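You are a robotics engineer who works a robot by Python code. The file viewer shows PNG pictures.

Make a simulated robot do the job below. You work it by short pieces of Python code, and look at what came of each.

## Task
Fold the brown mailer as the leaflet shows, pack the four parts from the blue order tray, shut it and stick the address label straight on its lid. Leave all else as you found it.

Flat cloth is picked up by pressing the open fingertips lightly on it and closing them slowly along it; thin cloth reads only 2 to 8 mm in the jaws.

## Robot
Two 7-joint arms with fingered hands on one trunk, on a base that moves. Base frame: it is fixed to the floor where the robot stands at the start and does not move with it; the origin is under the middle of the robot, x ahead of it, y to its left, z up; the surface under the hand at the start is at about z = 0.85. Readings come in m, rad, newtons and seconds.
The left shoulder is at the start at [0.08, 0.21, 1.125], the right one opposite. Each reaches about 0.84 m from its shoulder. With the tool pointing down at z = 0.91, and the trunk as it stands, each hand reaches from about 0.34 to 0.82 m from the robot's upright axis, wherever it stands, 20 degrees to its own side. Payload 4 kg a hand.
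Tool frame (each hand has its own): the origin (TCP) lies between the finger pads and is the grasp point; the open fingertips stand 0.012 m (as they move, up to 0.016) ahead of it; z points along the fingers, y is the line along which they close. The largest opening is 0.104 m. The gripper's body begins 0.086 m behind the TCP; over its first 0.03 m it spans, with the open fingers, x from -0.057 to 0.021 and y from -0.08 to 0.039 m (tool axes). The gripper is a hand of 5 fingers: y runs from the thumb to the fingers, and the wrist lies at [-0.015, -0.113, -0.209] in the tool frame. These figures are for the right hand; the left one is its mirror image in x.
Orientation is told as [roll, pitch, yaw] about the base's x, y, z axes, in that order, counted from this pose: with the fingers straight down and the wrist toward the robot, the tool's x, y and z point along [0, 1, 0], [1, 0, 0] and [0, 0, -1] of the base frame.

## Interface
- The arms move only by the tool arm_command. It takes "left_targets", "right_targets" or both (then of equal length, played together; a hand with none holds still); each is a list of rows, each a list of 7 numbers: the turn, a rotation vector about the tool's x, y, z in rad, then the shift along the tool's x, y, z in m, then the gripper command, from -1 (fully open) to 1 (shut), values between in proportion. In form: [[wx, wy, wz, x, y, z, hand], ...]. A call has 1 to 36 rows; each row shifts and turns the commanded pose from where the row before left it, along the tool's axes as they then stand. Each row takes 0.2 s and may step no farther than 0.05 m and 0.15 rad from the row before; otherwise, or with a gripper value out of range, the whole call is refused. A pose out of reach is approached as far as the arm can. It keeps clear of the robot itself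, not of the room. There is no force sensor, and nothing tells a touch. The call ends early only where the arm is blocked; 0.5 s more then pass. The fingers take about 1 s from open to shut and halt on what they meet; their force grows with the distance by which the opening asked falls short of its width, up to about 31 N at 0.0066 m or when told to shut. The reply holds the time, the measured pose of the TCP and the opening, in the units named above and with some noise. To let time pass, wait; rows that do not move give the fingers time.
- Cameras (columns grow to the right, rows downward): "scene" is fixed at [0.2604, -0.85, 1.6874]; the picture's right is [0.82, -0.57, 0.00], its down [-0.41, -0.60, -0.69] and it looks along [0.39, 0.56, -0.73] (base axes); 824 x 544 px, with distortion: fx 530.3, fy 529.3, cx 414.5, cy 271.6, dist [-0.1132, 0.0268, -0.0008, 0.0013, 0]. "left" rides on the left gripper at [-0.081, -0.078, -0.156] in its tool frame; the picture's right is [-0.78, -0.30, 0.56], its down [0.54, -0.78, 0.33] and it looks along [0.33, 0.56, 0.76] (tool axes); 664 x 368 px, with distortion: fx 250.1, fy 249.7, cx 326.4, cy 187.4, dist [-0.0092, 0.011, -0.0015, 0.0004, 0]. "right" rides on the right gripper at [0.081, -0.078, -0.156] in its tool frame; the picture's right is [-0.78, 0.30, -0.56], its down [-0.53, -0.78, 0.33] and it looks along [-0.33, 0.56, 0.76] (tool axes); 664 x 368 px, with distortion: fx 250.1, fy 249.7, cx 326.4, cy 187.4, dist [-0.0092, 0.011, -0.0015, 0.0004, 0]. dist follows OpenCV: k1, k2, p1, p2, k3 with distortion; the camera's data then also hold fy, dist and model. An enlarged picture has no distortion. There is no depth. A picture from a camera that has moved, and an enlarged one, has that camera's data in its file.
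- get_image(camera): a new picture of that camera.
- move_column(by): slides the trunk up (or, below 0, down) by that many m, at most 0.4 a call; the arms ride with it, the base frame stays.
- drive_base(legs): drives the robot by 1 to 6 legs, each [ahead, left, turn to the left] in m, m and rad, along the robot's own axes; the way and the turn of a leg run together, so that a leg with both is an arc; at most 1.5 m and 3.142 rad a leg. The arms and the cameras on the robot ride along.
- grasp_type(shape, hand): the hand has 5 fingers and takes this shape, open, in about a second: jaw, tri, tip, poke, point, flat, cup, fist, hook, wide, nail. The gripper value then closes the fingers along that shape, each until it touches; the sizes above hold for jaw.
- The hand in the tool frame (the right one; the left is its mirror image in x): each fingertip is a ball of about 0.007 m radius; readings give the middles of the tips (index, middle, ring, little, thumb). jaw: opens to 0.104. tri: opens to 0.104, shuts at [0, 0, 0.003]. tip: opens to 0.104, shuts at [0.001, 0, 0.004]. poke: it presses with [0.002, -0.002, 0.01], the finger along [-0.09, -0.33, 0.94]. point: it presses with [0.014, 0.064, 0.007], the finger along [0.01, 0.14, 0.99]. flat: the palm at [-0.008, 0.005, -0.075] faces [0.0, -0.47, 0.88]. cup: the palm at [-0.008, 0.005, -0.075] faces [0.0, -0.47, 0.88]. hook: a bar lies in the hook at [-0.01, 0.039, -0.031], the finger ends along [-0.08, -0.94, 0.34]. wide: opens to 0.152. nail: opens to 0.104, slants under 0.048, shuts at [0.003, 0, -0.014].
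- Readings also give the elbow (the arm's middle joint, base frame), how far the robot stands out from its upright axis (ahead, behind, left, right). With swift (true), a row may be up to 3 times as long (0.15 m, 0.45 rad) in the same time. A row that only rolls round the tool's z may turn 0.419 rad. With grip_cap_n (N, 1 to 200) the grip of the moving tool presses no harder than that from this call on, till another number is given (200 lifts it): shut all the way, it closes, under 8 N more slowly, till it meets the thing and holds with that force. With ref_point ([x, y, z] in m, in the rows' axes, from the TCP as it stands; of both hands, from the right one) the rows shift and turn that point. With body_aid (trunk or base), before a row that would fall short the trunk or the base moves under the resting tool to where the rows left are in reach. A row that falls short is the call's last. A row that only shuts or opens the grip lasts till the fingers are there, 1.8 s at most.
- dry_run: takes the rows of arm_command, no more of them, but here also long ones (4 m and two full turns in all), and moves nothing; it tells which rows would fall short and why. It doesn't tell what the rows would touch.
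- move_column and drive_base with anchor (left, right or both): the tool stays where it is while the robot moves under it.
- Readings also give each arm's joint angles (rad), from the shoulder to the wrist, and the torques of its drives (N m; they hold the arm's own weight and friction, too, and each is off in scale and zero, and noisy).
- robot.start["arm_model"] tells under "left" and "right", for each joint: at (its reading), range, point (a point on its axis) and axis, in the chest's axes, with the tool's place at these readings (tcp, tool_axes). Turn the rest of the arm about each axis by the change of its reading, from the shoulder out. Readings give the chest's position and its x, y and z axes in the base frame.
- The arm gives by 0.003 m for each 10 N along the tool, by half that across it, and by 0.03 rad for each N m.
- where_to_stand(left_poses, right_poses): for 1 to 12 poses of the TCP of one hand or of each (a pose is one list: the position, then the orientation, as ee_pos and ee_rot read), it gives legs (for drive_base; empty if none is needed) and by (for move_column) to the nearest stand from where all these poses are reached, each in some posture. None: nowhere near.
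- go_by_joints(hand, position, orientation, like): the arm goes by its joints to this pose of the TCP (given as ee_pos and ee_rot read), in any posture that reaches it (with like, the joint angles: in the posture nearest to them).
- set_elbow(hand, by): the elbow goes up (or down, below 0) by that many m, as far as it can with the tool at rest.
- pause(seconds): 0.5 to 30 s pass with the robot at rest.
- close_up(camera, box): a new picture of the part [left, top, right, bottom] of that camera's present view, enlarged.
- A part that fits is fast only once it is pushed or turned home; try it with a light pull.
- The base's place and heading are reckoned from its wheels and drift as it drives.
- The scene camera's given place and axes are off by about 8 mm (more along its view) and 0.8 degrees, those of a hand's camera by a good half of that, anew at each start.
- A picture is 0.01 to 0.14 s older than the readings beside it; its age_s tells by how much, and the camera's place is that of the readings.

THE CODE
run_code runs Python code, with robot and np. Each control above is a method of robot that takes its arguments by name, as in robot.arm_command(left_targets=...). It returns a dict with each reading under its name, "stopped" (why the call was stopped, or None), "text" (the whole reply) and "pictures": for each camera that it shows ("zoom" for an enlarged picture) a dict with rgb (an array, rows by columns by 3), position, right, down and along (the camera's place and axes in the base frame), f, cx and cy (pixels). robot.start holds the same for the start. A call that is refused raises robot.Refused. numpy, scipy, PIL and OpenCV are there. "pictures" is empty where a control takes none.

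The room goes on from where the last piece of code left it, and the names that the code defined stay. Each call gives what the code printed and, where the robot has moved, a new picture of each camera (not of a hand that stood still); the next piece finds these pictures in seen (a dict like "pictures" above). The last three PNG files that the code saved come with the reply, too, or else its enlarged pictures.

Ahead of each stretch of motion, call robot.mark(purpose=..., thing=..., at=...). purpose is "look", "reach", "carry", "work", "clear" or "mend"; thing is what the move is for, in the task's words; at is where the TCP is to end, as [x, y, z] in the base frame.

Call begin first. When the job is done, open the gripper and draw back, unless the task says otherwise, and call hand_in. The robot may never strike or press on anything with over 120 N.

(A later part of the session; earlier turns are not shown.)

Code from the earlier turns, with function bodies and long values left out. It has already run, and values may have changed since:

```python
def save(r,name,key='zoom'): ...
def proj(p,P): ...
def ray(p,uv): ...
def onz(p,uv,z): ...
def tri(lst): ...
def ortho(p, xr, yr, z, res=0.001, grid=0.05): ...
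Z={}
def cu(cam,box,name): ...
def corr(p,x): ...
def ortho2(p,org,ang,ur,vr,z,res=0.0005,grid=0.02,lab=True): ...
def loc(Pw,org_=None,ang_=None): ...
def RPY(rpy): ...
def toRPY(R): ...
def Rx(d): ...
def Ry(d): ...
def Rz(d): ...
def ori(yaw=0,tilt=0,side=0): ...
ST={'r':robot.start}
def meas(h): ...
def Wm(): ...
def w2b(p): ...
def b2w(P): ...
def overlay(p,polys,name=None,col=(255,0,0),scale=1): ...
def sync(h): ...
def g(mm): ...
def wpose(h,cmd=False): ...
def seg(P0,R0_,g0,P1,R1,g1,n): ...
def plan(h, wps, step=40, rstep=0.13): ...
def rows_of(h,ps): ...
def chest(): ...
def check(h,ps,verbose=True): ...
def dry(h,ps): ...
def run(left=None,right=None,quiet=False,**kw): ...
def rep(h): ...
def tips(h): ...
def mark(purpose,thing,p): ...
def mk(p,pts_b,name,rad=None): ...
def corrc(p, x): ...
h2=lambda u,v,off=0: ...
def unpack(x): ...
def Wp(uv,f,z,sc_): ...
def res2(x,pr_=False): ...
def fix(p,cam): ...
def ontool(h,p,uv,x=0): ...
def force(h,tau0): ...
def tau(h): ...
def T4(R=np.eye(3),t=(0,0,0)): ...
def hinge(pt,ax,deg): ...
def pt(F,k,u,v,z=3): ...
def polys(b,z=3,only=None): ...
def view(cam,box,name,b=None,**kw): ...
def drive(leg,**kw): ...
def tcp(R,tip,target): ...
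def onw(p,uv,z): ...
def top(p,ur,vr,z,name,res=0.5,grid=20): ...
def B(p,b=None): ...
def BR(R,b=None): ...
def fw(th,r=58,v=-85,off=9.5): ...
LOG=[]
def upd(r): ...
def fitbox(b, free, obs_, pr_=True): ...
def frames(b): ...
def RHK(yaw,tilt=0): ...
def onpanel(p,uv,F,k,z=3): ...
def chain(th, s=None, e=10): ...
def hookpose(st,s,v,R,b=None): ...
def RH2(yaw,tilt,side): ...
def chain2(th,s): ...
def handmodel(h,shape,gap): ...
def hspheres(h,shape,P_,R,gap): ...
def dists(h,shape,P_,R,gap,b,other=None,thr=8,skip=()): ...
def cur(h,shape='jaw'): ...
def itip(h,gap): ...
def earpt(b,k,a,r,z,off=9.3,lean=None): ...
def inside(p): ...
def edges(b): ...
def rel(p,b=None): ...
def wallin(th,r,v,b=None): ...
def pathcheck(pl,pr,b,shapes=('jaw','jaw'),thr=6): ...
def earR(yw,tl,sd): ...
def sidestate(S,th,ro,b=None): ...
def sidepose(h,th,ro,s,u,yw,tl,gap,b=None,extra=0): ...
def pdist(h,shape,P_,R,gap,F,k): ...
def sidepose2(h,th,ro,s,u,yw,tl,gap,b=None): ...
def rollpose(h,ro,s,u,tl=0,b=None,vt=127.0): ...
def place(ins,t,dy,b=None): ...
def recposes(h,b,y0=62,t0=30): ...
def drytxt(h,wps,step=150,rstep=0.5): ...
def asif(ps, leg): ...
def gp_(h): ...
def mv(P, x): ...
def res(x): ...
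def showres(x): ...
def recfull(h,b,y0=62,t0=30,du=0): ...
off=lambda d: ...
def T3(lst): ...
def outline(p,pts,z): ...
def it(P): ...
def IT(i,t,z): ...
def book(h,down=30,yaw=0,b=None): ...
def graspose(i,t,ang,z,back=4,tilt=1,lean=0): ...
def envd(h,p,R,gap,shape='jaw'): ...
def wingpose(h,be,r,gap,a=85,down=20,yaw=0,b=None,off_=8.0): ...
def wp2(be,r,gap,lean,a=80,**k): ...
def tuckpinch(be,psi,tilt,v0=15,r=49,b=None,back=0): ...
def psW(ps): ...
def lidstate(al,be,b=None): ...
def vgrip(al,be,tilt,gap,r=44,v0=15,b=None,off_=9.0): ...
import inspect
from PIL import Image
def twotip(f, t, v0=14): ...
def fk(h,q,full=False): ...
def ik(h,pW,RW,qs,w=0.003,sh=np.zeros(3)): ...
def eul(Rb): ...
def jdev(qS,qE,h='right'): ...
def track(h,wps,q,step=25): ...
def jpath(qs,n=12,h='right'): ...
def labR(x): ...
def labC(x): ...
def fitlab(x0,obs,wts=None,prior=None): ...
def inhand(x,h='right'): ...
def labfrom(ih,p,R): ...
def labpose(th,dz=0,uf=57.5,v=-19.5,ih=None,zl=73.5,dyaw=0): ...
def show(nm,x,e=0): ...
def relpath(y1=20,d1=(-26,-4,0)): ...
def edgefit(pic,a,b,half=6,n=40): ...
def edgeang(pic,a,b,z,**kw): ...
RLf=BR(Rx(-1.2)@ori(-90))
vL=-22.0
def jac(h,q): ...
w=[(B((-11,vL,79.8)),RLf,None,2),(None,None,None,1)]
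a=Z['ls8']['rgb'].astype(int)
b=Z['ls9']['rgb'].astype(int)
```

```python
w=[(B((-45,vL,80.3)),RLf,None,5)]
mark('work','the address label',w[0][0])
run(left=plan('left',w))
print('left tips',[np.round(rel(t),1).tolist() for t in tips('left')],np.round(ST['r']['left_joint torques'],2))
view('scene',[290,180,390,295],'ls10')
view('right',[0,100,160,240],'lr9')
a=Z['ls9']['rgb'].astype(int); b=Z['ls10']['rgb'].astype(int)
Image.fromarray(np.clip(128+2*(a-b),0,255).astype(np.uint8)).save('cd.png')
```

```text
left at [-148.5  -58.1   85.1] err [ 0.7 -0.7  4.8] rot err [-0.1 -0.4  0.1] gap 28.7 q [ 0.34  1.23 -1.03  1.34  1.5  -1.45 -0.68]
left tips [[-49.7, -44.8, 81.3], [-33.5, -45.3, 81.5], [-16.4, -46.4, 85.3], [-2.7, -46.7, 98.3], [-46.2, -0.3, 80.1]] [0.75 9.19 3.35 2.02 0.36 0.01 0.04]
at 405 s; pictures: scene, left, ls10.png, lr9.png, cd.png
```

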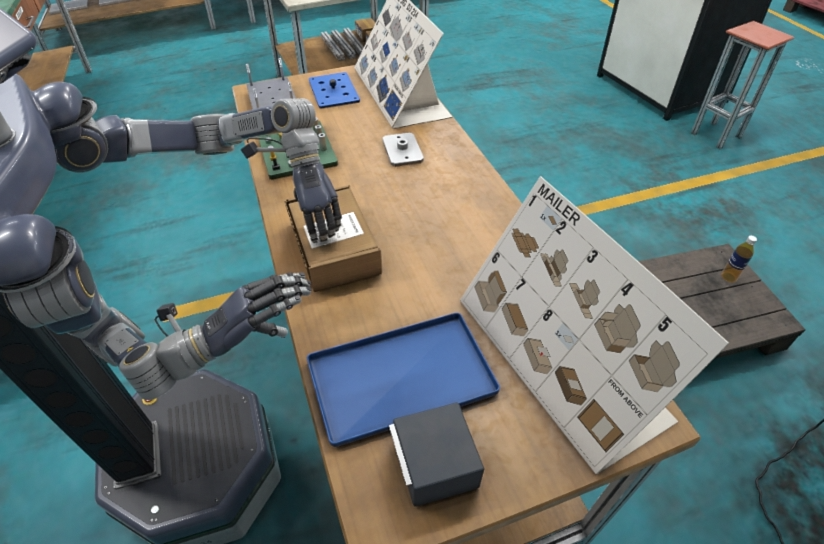

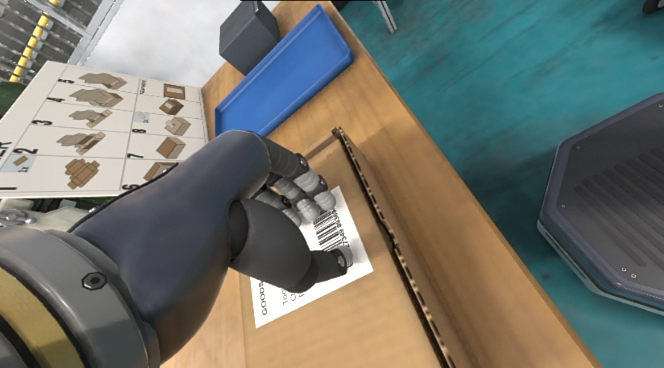

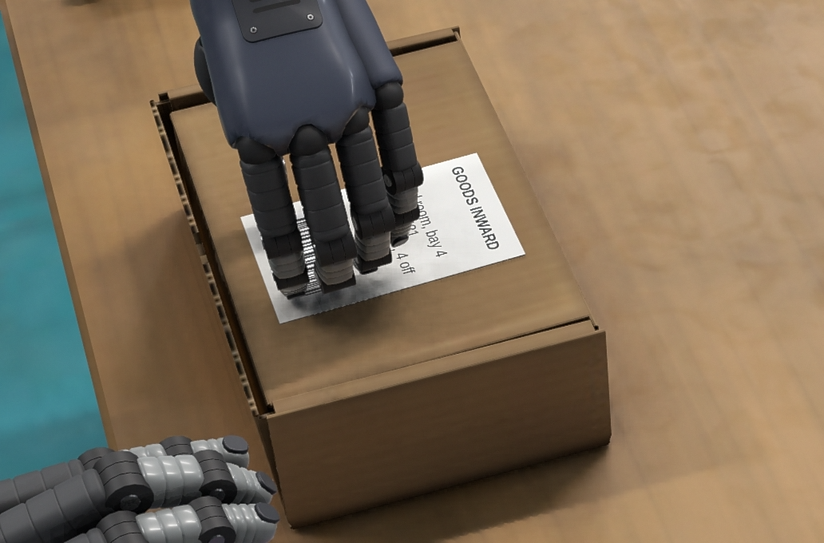

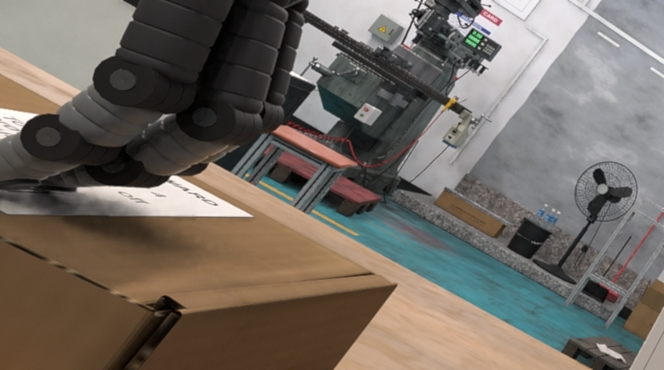

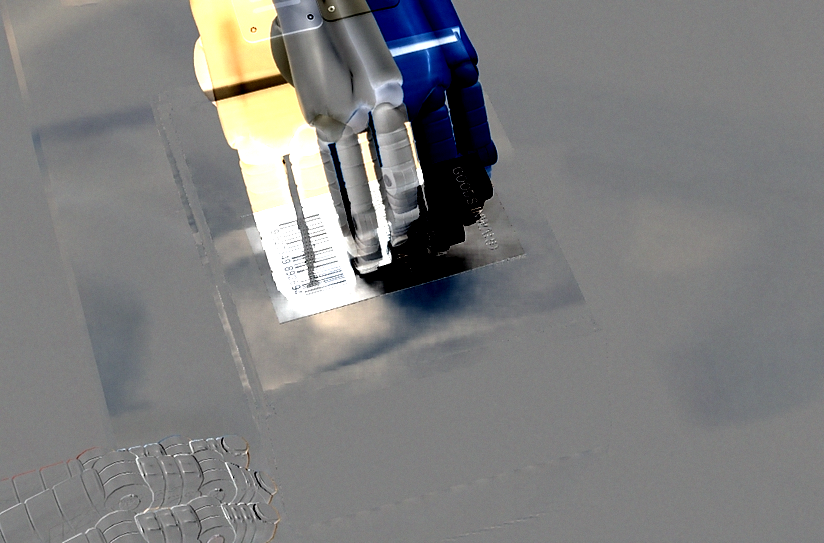

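```python
w=[(B((38,vL,82.0)),RLf,None,8)]
t=drytxt('left',w,step=20); print(t); assert 'every' in t
mark('work','the address label',w[0][0])
run(left=plan('left',w))
print('left tips',[np.round(rel(t),1).tolist() for t in tips('left')],np.round(ST['r']['left_joint torques'],2))
view('scene',[290,180,390,295],'ls11')
w=[(B((38,vL,92)),RLf,g(16),2),(B((37,vL,90)),RLf,g(3),2),(B((34,vL,81.7)),RLf,None,2),(B((-44,vL,80.2)),RLf,None,8)]
mark('work','the address label',w[-1][0])
run(left=plan('left',w))
print('left tips',[np.round(rel(t),1).tolist() for t in tips('left')],np.round(ST['r']['left_joint torques'],2))
view('scene',[290,180,390,295],'ls12')
```

```text
left dry: every row is in reach
left at [-68.6 -46.2  86.3] err [-1.2 -3.   4.3] rot err [-0.  -0.   0.3] gap 30.5 q [ 0.18  1.35 -0.99  0.88  1.56 -1.46 -0.93]
left tips [[31.1, -46.6, 82.5], [47.3, -47.2, 82.6], [64.4, -48.2, 86.3], [78.2, -48.4, 99.2], [35.6, -2.2, 81.8]] [ 1.25 11.86  3.24  1.74 -0.25  0.7  -0.38]
left at [-146.4  -58.    84.7] err [ 1.9 -0.9  4.5] rot err [ 0.  -0.5  0.3] gap 2.3 q [ 0.34  1.23 -1.04  1.34  1.51 -1.44 -0.68]
left tips [[-48.5, -31.0, 80.9], [-31.2, -32.0, 81.5], [-15.0, -32.1, 84.5], [-0.1, -33.9, 97.2], [-43.0, -12.3, 82.2]] [ 0.36  8.98  3.13  2.11  0.52 -0.19  0.07]
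at 411 s; pictures: scene, left, ls11.png, ls12.png
```

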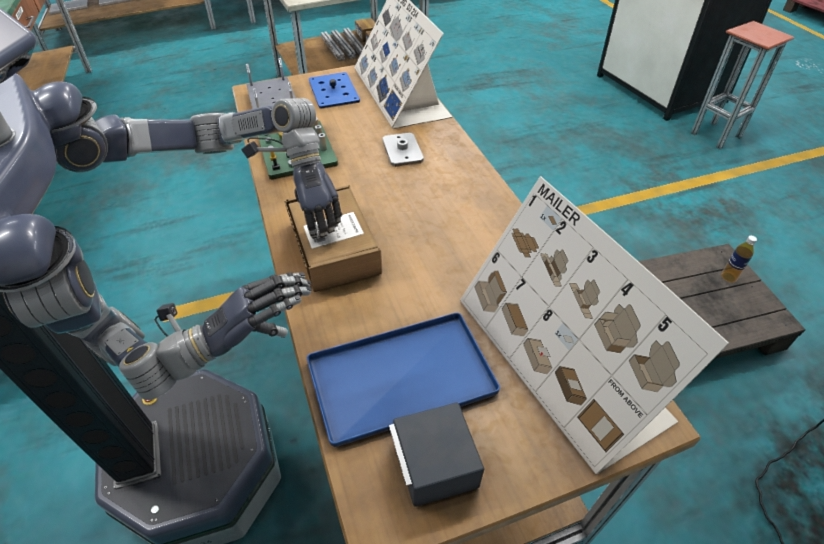

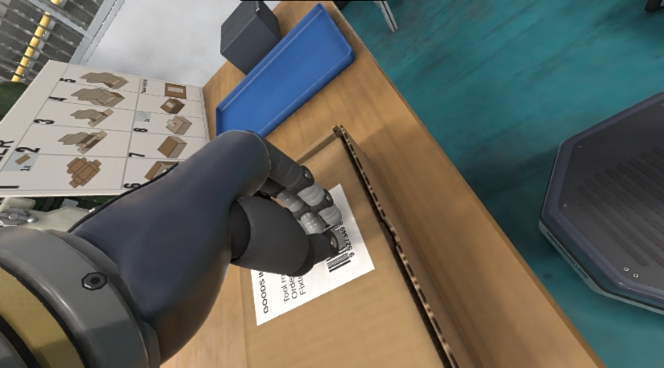

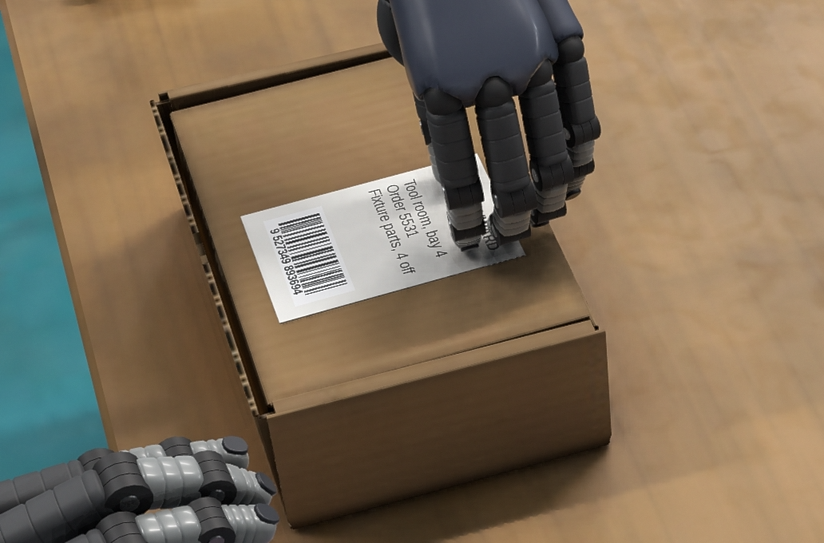

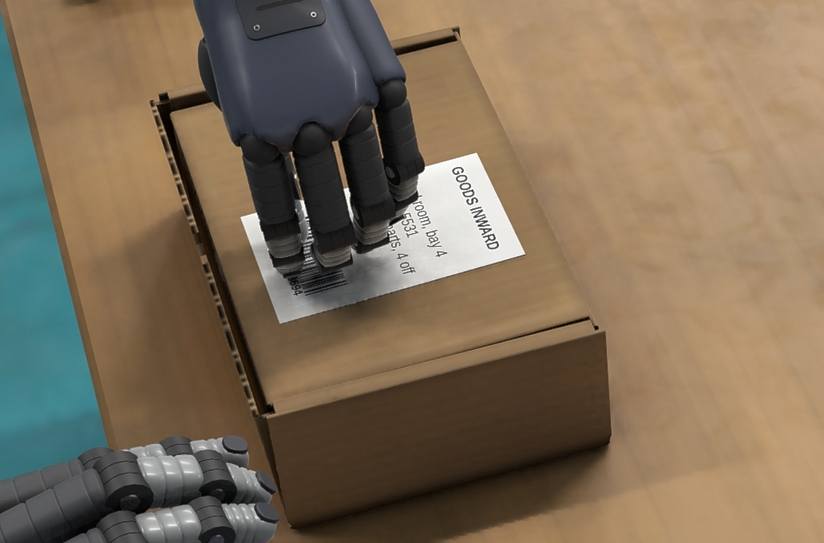

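```python
w=[(B((-44,vL+2,105)),RLf,None,2),(B((-45,40,165)),RLf,g(55),3),(B((-50,170,200)),RLf,-1,4)]
t=drytxt('left',w,step=20); print(t); assert 'every' in t
mark('clear','the mailer',w[-1][0])
run(left=plan('left',w))
view('scene',[280,175,395,295],'f1')
view('left',[270,50,480,230],'f2')
view('right',[0,130,170,310],'f3')
```

```text
left dry: every row is in reach
left at [-188.5  130.8  199.5] err [-1.7 -0.2 -0.5] rot err [-0.2 -0.3  0.3] gap 96.7 q [ 0.73  1.44 -0.87  1.31  1.82 -1.81 -0.86]
at 416 s; pictures: scene, left, f1.png, f2.png, f3.png
```

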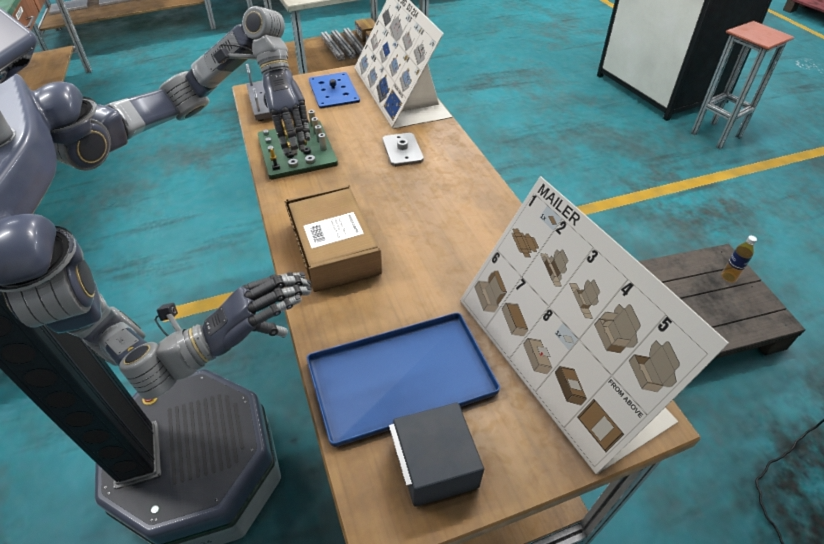

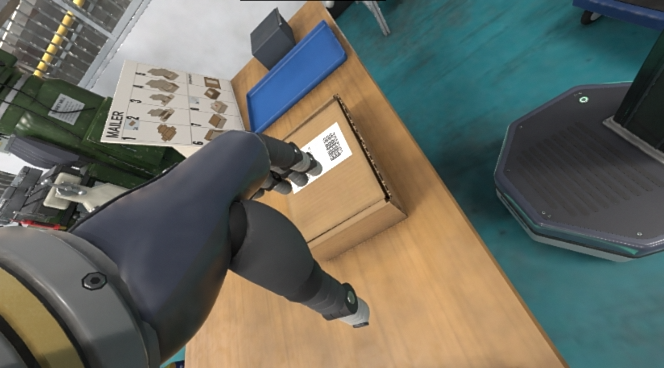

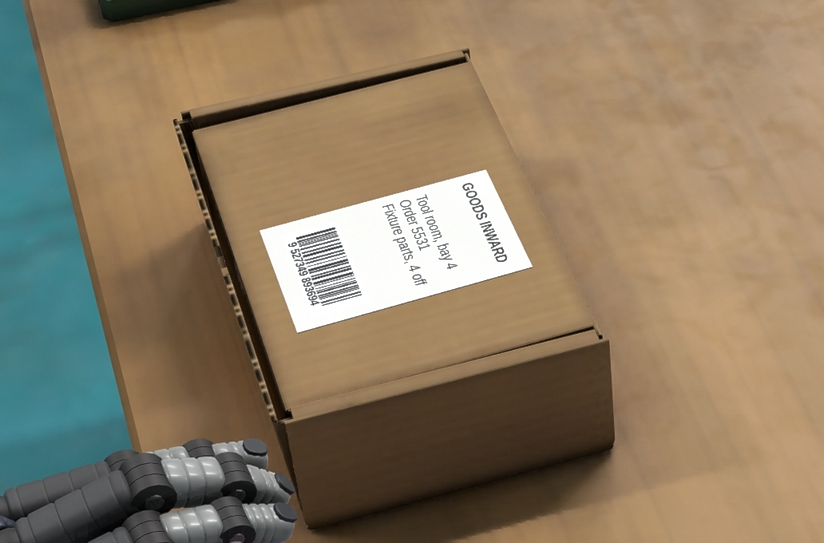

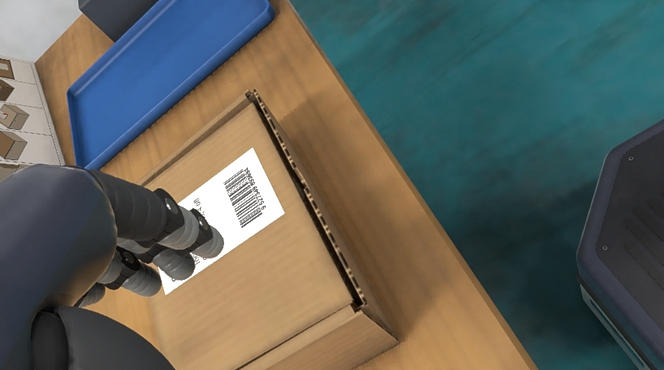

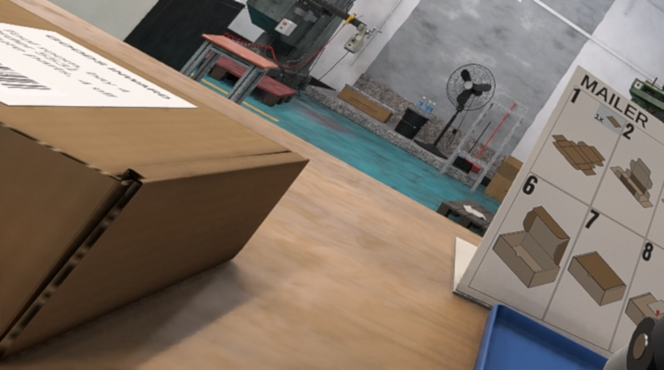

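```python
upd(robot.pause(seconds=6))
view('scene',[280,175,395,295],'f4')
a=Z['f1']['rgb'].astype(int); b=Z['f4']['rgb'].astype(int)
print('max change',np.percentile(np.abs(a-b)[30:430,160:640].max(2),[50,99,99.9]))
def onlid(pic,uv):
    z=73.5
    for _ in range(5):
        P=rel(onw(pic,uv,z)); z=71.8+(P[0]+73.7)*3.3/144
    return P
def ang(pic,a,b,**kw):
    A,B_,e=edgefit(pic,a,b,**kw); A=onlid(pic,A); B_=onlid(pic,B_); d=B_-A
    return np.round(A[:2],1).tolist(),np.round(B_[:2],1).tolist(),round(float((np.degrees(np.arctan2(d[1],d[0]))+45)%90-45),2)
for nm,a_,b_ in [('label left',(265,229),(480,171)),('label right',(302,331),(527,269)),('label near',(262,235),(295,327)),('label far',(488,175),(530,263)),('lid left',(200,129),(460,62)),('lid front',(197,140),(283,395))]:
    print(nm,ang(Z['f4'],a_,b_,half=3))
s0=robot.start['pictures']['scene']['rgb']; s1=robot.get_image(camera='scene')['pictures']['scene']['rgb']
Image.fromarray(np.vstack([s0,s1])).save('cmp.png')
Image.fromarray(np.clip(128+1.5*(s0.astype(int)-s1),0,255).astype(np.uint8)).save('cd.png')
```

```text
max change [1. 3. 4.]
label left ([-55.0, 17.1], [53.6, 18.5], 0.74)
label right ([-55.0, -58.9], [54.2, -57.5], 0.73)
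label near ([-57.8, 12.9], [-57.6, -55.2], 0.25)
label far ([56.6, 13.8], [56.9, -54.9], 0.28)
lid left ([-68.4, 103.6], [68.4, 104.0], 0.17)
lid front ([-72.8, 95.0], [-73.8, -96.2], -0.32)
at 426 s; pictures: scene, f4.png, cmp.png, cd.png
```

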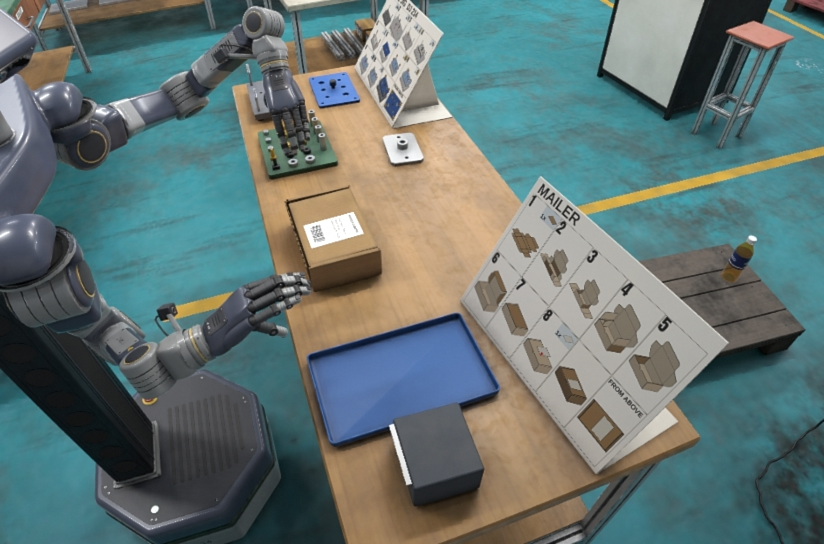

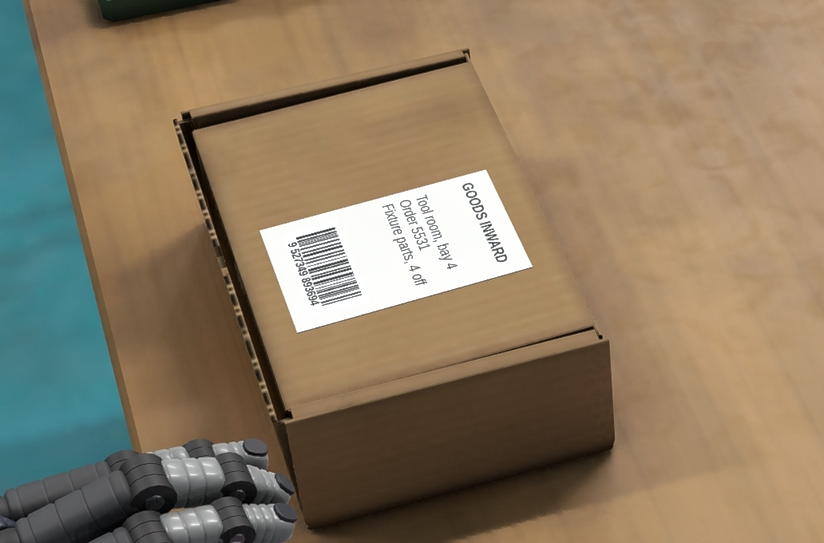

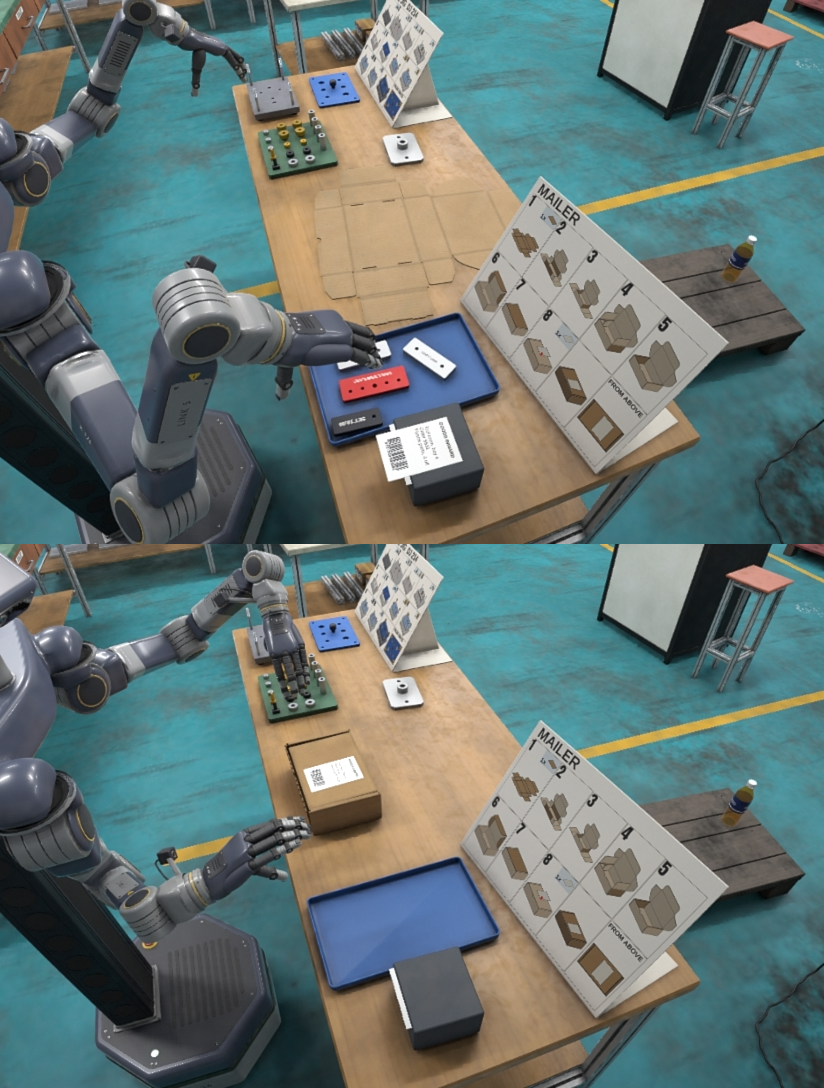

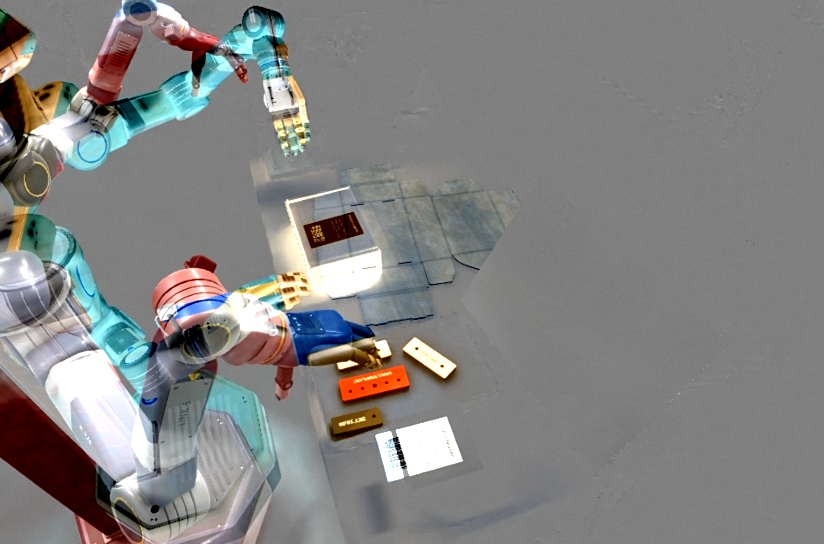

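Request:
hand_in()

```text
Handed in.
```

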